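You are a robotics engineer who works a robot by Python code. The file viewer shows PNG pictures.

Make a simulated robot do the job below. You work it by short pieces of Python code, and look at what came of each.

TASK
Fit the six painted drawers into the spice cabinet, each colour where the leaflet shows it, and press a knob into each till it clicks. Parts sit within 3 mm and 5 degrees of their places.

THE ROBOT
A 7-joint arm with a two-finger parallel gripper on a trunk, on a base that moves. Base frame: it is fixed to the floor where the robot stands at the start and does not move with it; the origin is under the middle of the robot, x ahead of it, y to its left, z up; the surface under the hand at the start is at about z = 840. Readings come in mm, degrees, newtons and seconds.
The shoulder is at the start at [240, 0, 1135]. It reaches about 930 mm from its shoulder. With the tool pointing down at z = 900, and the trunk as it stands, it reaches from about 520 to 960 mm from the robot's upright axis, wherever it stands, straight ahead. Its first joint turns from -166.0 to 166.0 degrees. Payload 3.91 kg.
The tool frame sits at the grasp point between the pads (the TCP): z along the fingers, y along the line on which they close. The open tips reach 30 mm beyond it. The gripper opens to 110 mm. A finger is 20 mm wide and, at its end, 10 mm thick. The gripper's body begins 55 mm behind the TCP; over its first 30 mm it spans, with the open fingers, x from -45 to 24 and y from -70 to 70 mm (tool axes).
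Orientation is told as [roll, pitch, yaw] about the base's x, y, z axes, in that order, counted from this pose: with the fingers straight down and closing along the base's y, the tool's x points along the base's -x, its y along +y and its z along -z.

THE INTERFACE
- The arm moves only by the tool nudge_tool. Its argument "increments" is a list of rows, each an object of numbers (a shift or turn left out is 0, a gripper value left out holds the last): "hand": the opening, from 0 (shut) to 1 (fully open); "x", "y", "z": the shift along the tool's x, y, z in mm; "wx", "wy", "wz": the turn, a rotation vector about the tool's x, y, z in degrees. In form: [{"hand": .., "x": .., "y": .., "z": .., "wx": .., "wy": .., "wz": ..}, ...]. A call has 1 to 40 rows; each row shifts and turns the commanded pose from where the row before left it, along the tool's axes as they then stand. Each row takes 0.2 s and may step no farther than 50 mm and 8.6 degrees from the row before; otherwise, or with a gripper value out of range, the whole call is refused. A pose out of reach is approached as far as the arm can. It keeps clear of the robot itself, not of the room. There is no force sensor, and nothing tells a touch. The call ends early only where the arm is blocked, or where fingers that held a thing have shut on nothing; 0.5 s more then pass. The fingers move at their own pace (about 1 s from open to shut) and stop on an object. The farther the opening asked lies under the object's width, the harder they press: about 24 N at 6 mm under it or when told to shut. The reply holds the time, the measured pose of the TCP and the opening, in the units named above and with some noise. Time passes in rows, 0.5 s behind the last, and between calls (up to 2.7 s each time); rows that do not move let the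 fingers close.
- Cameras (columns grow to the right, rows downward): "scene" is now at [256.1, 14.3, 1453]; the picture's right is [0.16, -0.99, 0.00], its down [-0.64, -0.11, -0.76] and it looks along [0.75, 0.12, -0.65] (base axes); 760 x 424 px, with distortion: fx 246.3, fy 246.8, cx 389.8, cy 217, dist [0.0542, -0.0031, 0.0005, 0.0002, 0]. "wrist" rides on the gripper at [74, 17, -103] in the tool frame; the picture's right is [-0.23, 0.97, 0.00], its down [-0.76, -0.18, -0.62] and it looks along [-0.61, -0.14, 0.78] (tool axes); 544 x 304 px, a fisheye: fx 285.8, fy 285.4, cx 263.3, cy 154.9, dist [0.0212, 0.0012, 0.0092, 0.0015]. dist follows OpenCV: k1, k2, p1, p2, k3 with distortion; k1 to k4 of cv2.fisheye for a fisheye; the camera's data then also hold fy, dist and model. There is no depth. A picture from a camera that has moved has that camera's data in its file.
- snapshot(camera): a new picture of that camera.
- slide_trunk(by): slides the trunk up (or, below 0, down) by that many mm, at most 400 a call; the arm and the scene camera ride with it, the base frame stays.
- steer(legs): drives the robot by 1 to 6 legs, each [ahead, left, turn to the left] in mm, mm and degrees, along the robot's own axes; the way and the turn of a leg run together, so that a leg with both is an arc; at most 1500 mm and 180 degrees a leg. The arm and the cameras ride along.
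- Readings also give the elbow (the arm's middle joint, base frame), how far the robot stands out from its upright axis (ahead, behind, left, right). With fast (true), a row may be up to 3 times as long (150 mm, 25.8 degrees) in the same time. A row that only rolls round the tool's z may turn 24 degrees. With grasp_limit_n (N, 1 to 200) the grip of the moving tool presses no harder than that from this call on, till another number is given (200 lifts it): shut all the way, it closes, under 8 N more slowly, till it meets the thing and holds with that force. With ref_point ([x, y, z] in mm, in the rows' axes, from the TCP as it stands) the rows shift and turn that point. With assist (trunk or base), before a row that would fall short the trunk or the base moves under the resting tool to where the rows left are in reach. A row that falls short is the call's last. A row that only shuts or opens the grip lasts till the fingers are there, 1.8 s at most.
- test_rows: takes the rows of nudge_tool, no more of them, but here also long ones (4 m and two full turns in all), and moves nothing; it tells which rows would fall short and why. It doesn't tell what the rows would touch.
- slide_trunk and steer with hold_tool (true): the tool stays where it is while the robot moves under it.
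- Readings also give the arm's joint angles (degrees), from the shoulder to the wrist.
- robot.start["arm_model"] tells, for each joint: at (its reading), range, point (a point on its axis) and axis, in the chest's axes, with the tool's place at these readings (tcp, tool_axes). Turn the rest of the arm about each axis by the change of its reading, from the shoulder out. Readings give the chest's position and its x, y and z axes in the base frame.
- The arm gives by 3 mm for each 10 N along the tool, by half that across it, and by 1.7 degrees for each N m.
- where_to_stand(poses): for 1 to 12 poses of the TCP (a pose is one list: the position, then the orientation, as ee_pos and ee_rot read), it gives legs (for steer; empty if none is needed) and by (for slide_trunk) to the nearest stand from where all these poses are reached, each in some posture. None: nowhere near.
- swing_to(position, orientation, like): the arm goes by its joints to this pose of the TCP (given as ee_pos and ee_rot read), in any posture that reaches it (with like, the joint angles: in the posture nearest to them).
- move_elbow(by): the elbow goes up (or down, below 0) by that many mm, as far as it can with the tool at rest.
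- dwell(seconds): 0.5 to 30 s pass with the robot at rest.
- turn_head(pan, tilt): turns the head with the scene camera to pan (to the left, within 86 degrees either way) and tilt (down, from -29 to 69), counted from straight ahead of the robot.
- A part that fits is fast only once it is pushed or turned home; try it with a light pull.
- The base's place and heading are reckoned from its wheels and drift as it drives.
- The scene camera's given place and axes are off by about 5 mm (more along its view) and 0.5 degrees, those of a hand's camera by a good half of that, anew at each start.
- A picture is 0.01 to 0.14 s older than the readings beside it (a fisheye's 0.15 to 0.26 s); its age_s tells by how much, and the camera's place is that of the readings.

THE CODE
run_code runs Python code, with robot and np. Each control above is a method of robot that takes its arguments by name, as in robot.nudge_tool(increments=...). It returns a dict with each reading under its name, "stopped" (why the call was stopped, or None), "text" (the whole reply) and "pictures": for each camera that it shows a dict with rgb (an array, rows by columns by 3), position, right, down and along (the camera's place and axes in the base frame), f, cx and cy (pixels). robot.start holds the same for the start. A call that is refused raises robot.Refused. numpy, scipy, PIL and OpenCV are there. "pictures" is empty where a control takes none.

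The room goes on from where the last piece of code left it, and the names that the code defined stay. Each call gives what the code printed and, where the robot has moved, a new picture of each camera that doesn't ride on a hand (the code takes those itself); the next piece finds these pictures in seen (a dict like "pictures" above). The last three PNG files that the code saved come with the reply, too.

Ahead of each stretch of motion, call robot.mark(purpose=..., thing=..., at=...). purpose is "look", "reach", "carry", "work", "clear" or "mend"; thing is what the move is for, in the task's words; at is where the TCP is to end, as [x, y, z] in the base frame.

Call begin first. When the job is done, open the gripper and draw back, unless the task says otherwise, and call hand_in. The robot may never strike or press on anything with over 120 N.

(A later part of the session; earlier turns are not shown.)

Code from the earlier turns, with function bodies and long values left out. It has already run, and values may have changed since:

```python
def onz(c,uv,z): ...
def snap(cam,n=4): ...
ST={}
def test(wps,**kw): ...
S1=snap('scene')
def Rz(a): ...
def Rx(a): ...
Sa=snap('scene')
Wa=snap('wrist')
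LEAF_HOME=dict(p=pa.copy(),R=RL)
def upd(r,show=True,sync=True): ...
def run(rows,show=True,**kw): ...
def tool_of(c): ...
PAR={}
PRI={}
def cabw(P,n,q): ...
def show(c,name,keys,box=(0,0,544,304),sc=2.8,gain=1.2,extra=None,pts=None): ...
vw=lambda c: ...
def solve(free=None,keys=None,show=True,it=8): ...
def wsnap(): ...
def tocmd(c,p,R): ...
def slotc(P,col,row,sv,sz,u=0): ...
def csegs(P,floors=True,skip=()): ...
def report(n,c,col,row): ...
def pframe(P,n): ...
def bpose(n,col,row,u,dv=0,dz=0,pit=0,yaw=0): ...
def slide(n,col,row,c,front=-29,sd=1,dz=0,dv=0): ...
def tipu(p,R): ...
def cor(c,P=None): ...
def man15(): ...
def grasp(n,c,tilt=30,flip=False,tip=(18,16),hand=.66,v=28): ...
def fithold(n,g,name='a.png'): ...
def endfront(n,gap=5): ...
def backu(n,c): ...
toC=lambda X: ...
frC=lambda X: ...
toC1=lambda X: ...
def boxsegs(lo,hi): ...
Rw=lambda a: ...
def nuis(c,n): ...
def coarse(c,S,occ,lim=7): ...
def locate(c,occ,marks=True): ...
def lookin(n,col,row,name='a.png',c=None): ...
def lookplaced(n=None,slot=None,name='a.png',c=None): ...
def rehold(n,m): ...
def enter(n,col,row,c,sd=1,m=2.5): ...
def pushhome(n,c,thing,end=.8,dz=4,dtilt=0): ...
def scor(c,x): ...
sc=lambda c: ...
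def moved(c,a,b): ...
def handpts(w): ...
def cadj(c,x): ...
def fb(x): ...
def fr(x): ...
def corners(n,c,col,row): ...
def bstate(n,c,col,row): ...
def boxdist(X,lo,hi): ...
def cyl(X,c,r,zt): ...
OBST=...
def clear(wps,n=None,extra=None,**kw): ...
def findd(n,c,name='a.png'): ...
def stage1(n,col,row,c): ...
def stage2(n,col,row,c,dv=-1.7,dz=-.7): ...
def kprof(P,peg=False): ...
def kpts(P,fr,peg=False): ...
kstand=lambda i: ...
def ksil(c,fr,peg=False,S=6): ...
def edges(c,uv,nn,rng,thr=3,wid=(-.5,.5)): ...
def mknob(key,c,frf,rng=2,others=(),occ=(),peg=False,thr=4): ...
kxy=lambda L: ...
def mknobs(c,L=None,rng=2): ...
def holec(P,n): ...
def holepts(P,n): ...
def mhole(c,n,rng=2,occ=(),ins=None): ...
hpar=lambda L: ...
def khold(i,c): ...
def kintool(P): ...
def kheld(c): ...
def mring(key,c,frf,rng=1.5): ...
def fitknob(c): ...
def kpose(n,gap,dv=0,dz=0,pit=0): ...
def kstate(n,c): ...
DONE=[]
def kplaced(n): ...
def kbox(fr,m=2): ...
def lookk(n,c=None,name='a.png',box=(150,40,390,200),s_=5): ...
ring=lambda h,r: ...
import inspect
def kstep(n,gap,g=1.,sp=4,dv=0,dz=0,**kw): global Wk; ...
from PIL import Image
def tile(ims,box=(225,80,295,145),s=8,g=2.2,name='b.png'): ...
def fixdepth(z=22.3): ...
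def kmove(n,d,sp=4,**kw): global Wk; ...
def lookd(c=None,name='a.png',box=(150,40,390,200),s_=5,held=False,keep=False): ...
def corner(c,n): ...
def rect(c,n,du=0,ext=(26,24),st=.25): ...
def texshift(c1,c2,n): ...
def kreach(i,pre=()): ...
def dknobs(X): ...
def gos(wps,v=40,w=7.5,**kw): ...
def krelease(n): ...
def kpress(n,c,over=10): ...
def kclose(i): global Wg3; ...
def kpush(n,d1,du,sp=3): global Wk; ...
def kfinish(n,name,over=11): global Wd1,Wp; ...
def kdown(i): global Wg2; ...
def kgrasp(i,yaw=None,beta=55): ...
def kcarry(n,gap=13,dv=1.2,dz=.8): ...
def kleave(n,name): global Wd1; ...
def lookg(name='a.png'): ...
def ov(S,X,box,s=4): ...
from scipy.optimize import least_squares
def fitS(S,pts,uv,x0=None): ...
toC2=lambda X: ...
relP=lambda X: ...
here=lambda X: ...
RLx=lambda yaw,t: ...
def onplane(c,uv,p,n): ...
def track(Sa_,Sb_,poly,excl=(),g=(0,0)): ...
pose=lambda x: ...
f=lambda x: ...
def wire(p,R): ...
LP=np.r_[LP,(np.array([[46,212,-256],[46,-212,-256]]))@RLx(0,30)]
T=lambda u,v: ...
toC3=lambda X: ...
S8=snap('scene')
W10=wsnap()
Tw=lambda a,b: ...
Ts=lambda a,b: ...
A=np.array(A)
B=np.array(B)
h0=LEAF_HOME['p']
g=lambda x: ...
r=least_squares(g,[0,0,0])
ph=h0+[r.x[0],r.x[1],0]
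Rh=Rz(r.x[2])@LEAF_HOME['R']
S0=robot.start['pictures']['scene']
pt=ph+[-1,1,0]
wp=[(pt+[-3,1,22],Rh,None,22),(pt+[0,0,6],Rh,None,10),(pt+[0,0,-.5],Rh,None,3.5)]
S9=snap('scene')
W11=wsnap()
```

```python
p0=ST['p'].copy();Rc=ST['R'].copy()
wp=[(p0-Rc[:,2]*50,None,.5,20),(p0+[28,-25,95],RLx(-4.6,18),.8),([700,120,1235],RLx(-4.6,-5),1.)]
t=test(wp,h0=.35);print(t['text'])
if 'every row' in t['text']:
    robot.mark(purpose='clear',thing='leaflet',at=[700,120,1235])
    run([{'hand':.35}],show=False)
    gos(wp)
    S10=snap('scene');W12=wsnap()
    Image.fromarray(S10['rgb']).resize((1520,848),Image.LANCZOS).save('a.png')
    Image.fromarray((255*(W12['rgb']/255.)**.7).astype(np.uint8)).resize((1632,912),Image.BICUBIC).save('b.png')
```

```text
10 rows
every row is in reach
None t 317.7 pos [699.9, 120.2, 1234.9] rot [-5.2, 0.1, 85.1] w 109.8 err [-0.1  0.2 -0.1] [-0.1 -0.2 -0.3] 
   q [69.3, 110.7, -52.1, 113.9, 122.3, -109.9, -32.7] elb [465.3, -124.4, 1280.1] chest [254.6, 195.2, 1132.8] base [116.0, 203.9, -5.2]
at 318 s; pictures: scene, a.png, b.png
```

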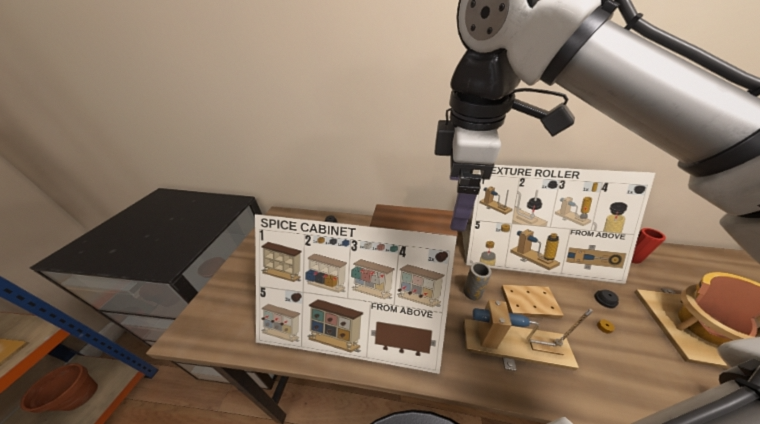

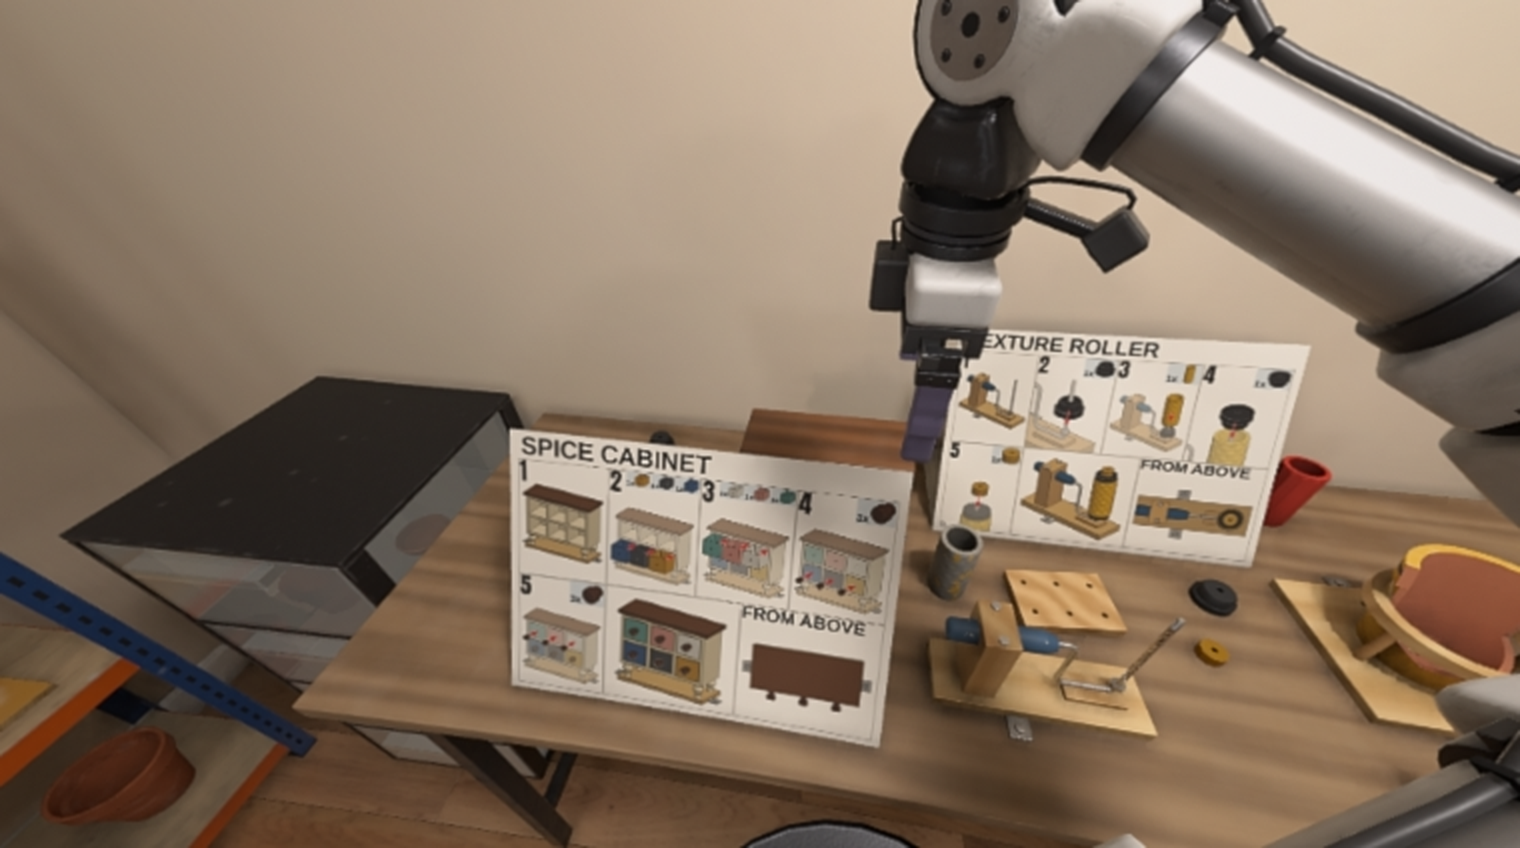

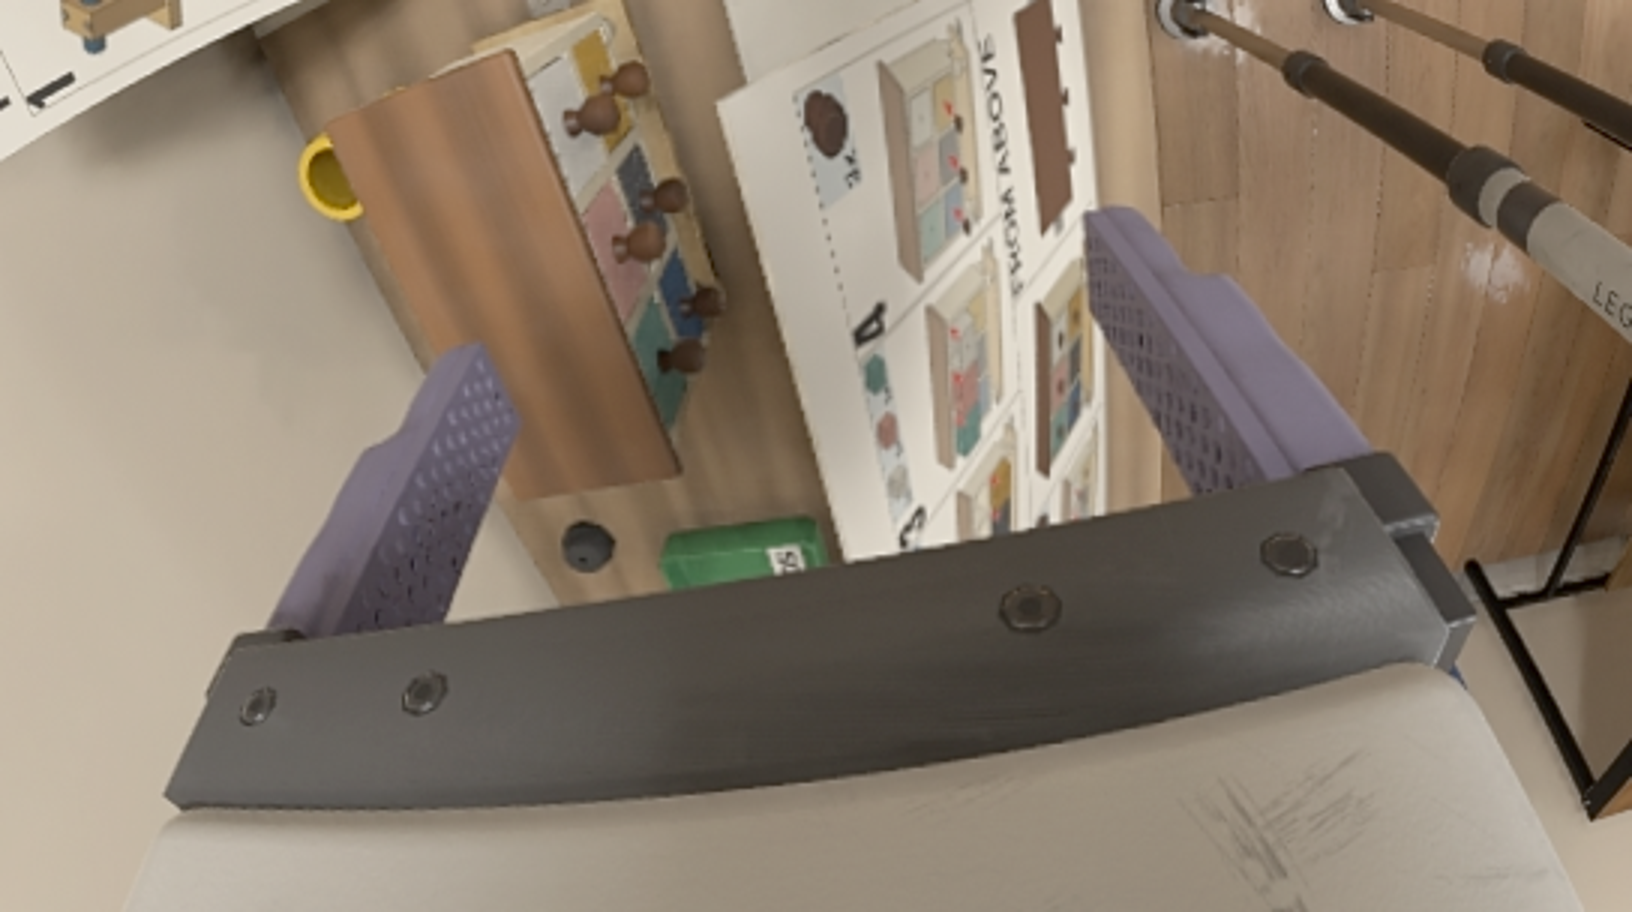

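```python
old={k:PAR[k] for k in('Cx','Cy','Ca')}
c=Rz(r.x[2])@(np.array([PAR['C1x'],PAR['C1y'],0])-h0)+h0+[r.x[0],r.x[1],0];PAR['Cx'],PAR['Cy'],PAR['Ca']=c[0],c[1],PAR['C1a']+r.x[2];Cm=Rz(PAR['Ca'])
PAR['ptev']-=.5
for m in DONE:PAR['g'+m]=holec(PAR,m)[0]
pair={'ye':'wh','ch':'pk','bl':'te'}
for rng in(4,2,1.5,1.2):
    keys=[k for m in DONE for k in['KF'+m] if mknob(k,W12,kplaced(m),rng,others=[kplaced(pair[m])] if m in pair else[],thr=2.5)]
    for x in vw(W12)[3:]:PRI[x]=(0,.6)
    solve(vw(W12),keys,show=False)
for m in DONE:
    if 'KF'+m in keys: solve(['g'+m],['KF'+m],show=False);print(m,'out by %.2f against the common plane'%(PAR['g'+m]-holec(PAR,m)[0]))
show(W12,'b.png',keys,(150,0,270,165),6,gain=1.5,pts=cabw(PAR,'C',np.linspace(csegs(PAR)[:,0],csegs(PAR)[:,1],5).reshape(-1,3)))
now=onz(sc(S10),[(256,342.5),(439.5,373)],841);was=(onz(sc(S1),[(253,349),(441,383)],841)-h0)@Rz(r.x[2]).T+h0+[r.x[0],r.x[1],0];print('leaflet corners off by',(now-was).round(1))
```

```text
ye out by -0.00 against the common plane
ch out by -0.06 against the common plane
bl out by 0.02 against the common plane
wh out by 0.06 against the common plane
pk out by -0.00 against the common plane
te out by -0.05 against the common plane
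leaflet corners off by [[1.7 0.5 0. ]
 [0.7 3.1 0. ]]
at 318 s; pictures: b.png
```

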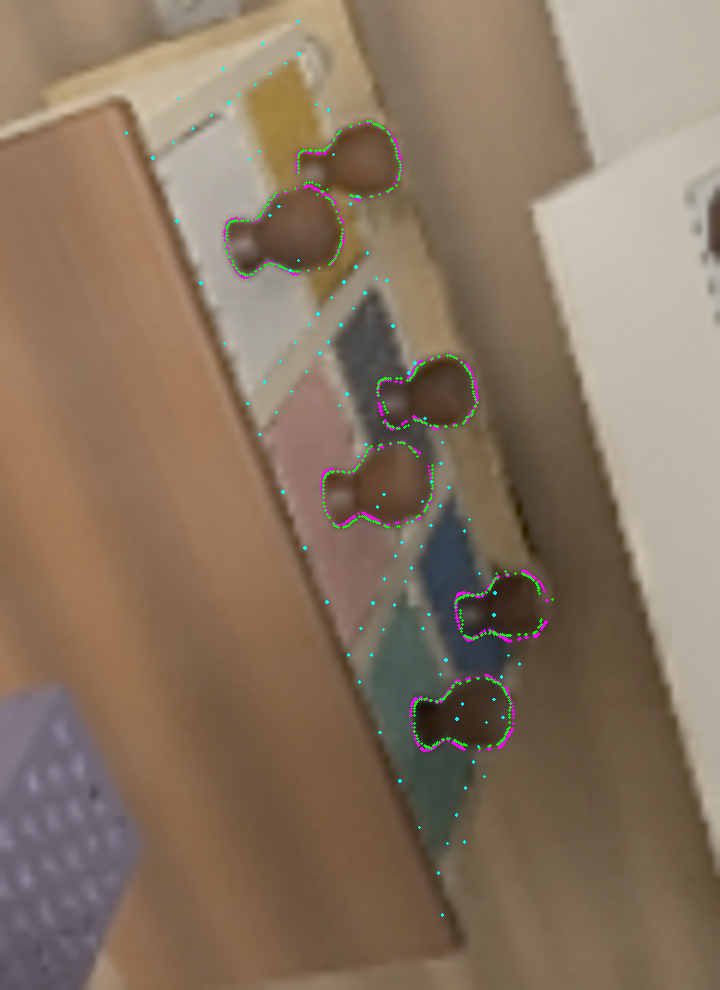

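Request:
hand_in()

```text
Handed in.
```

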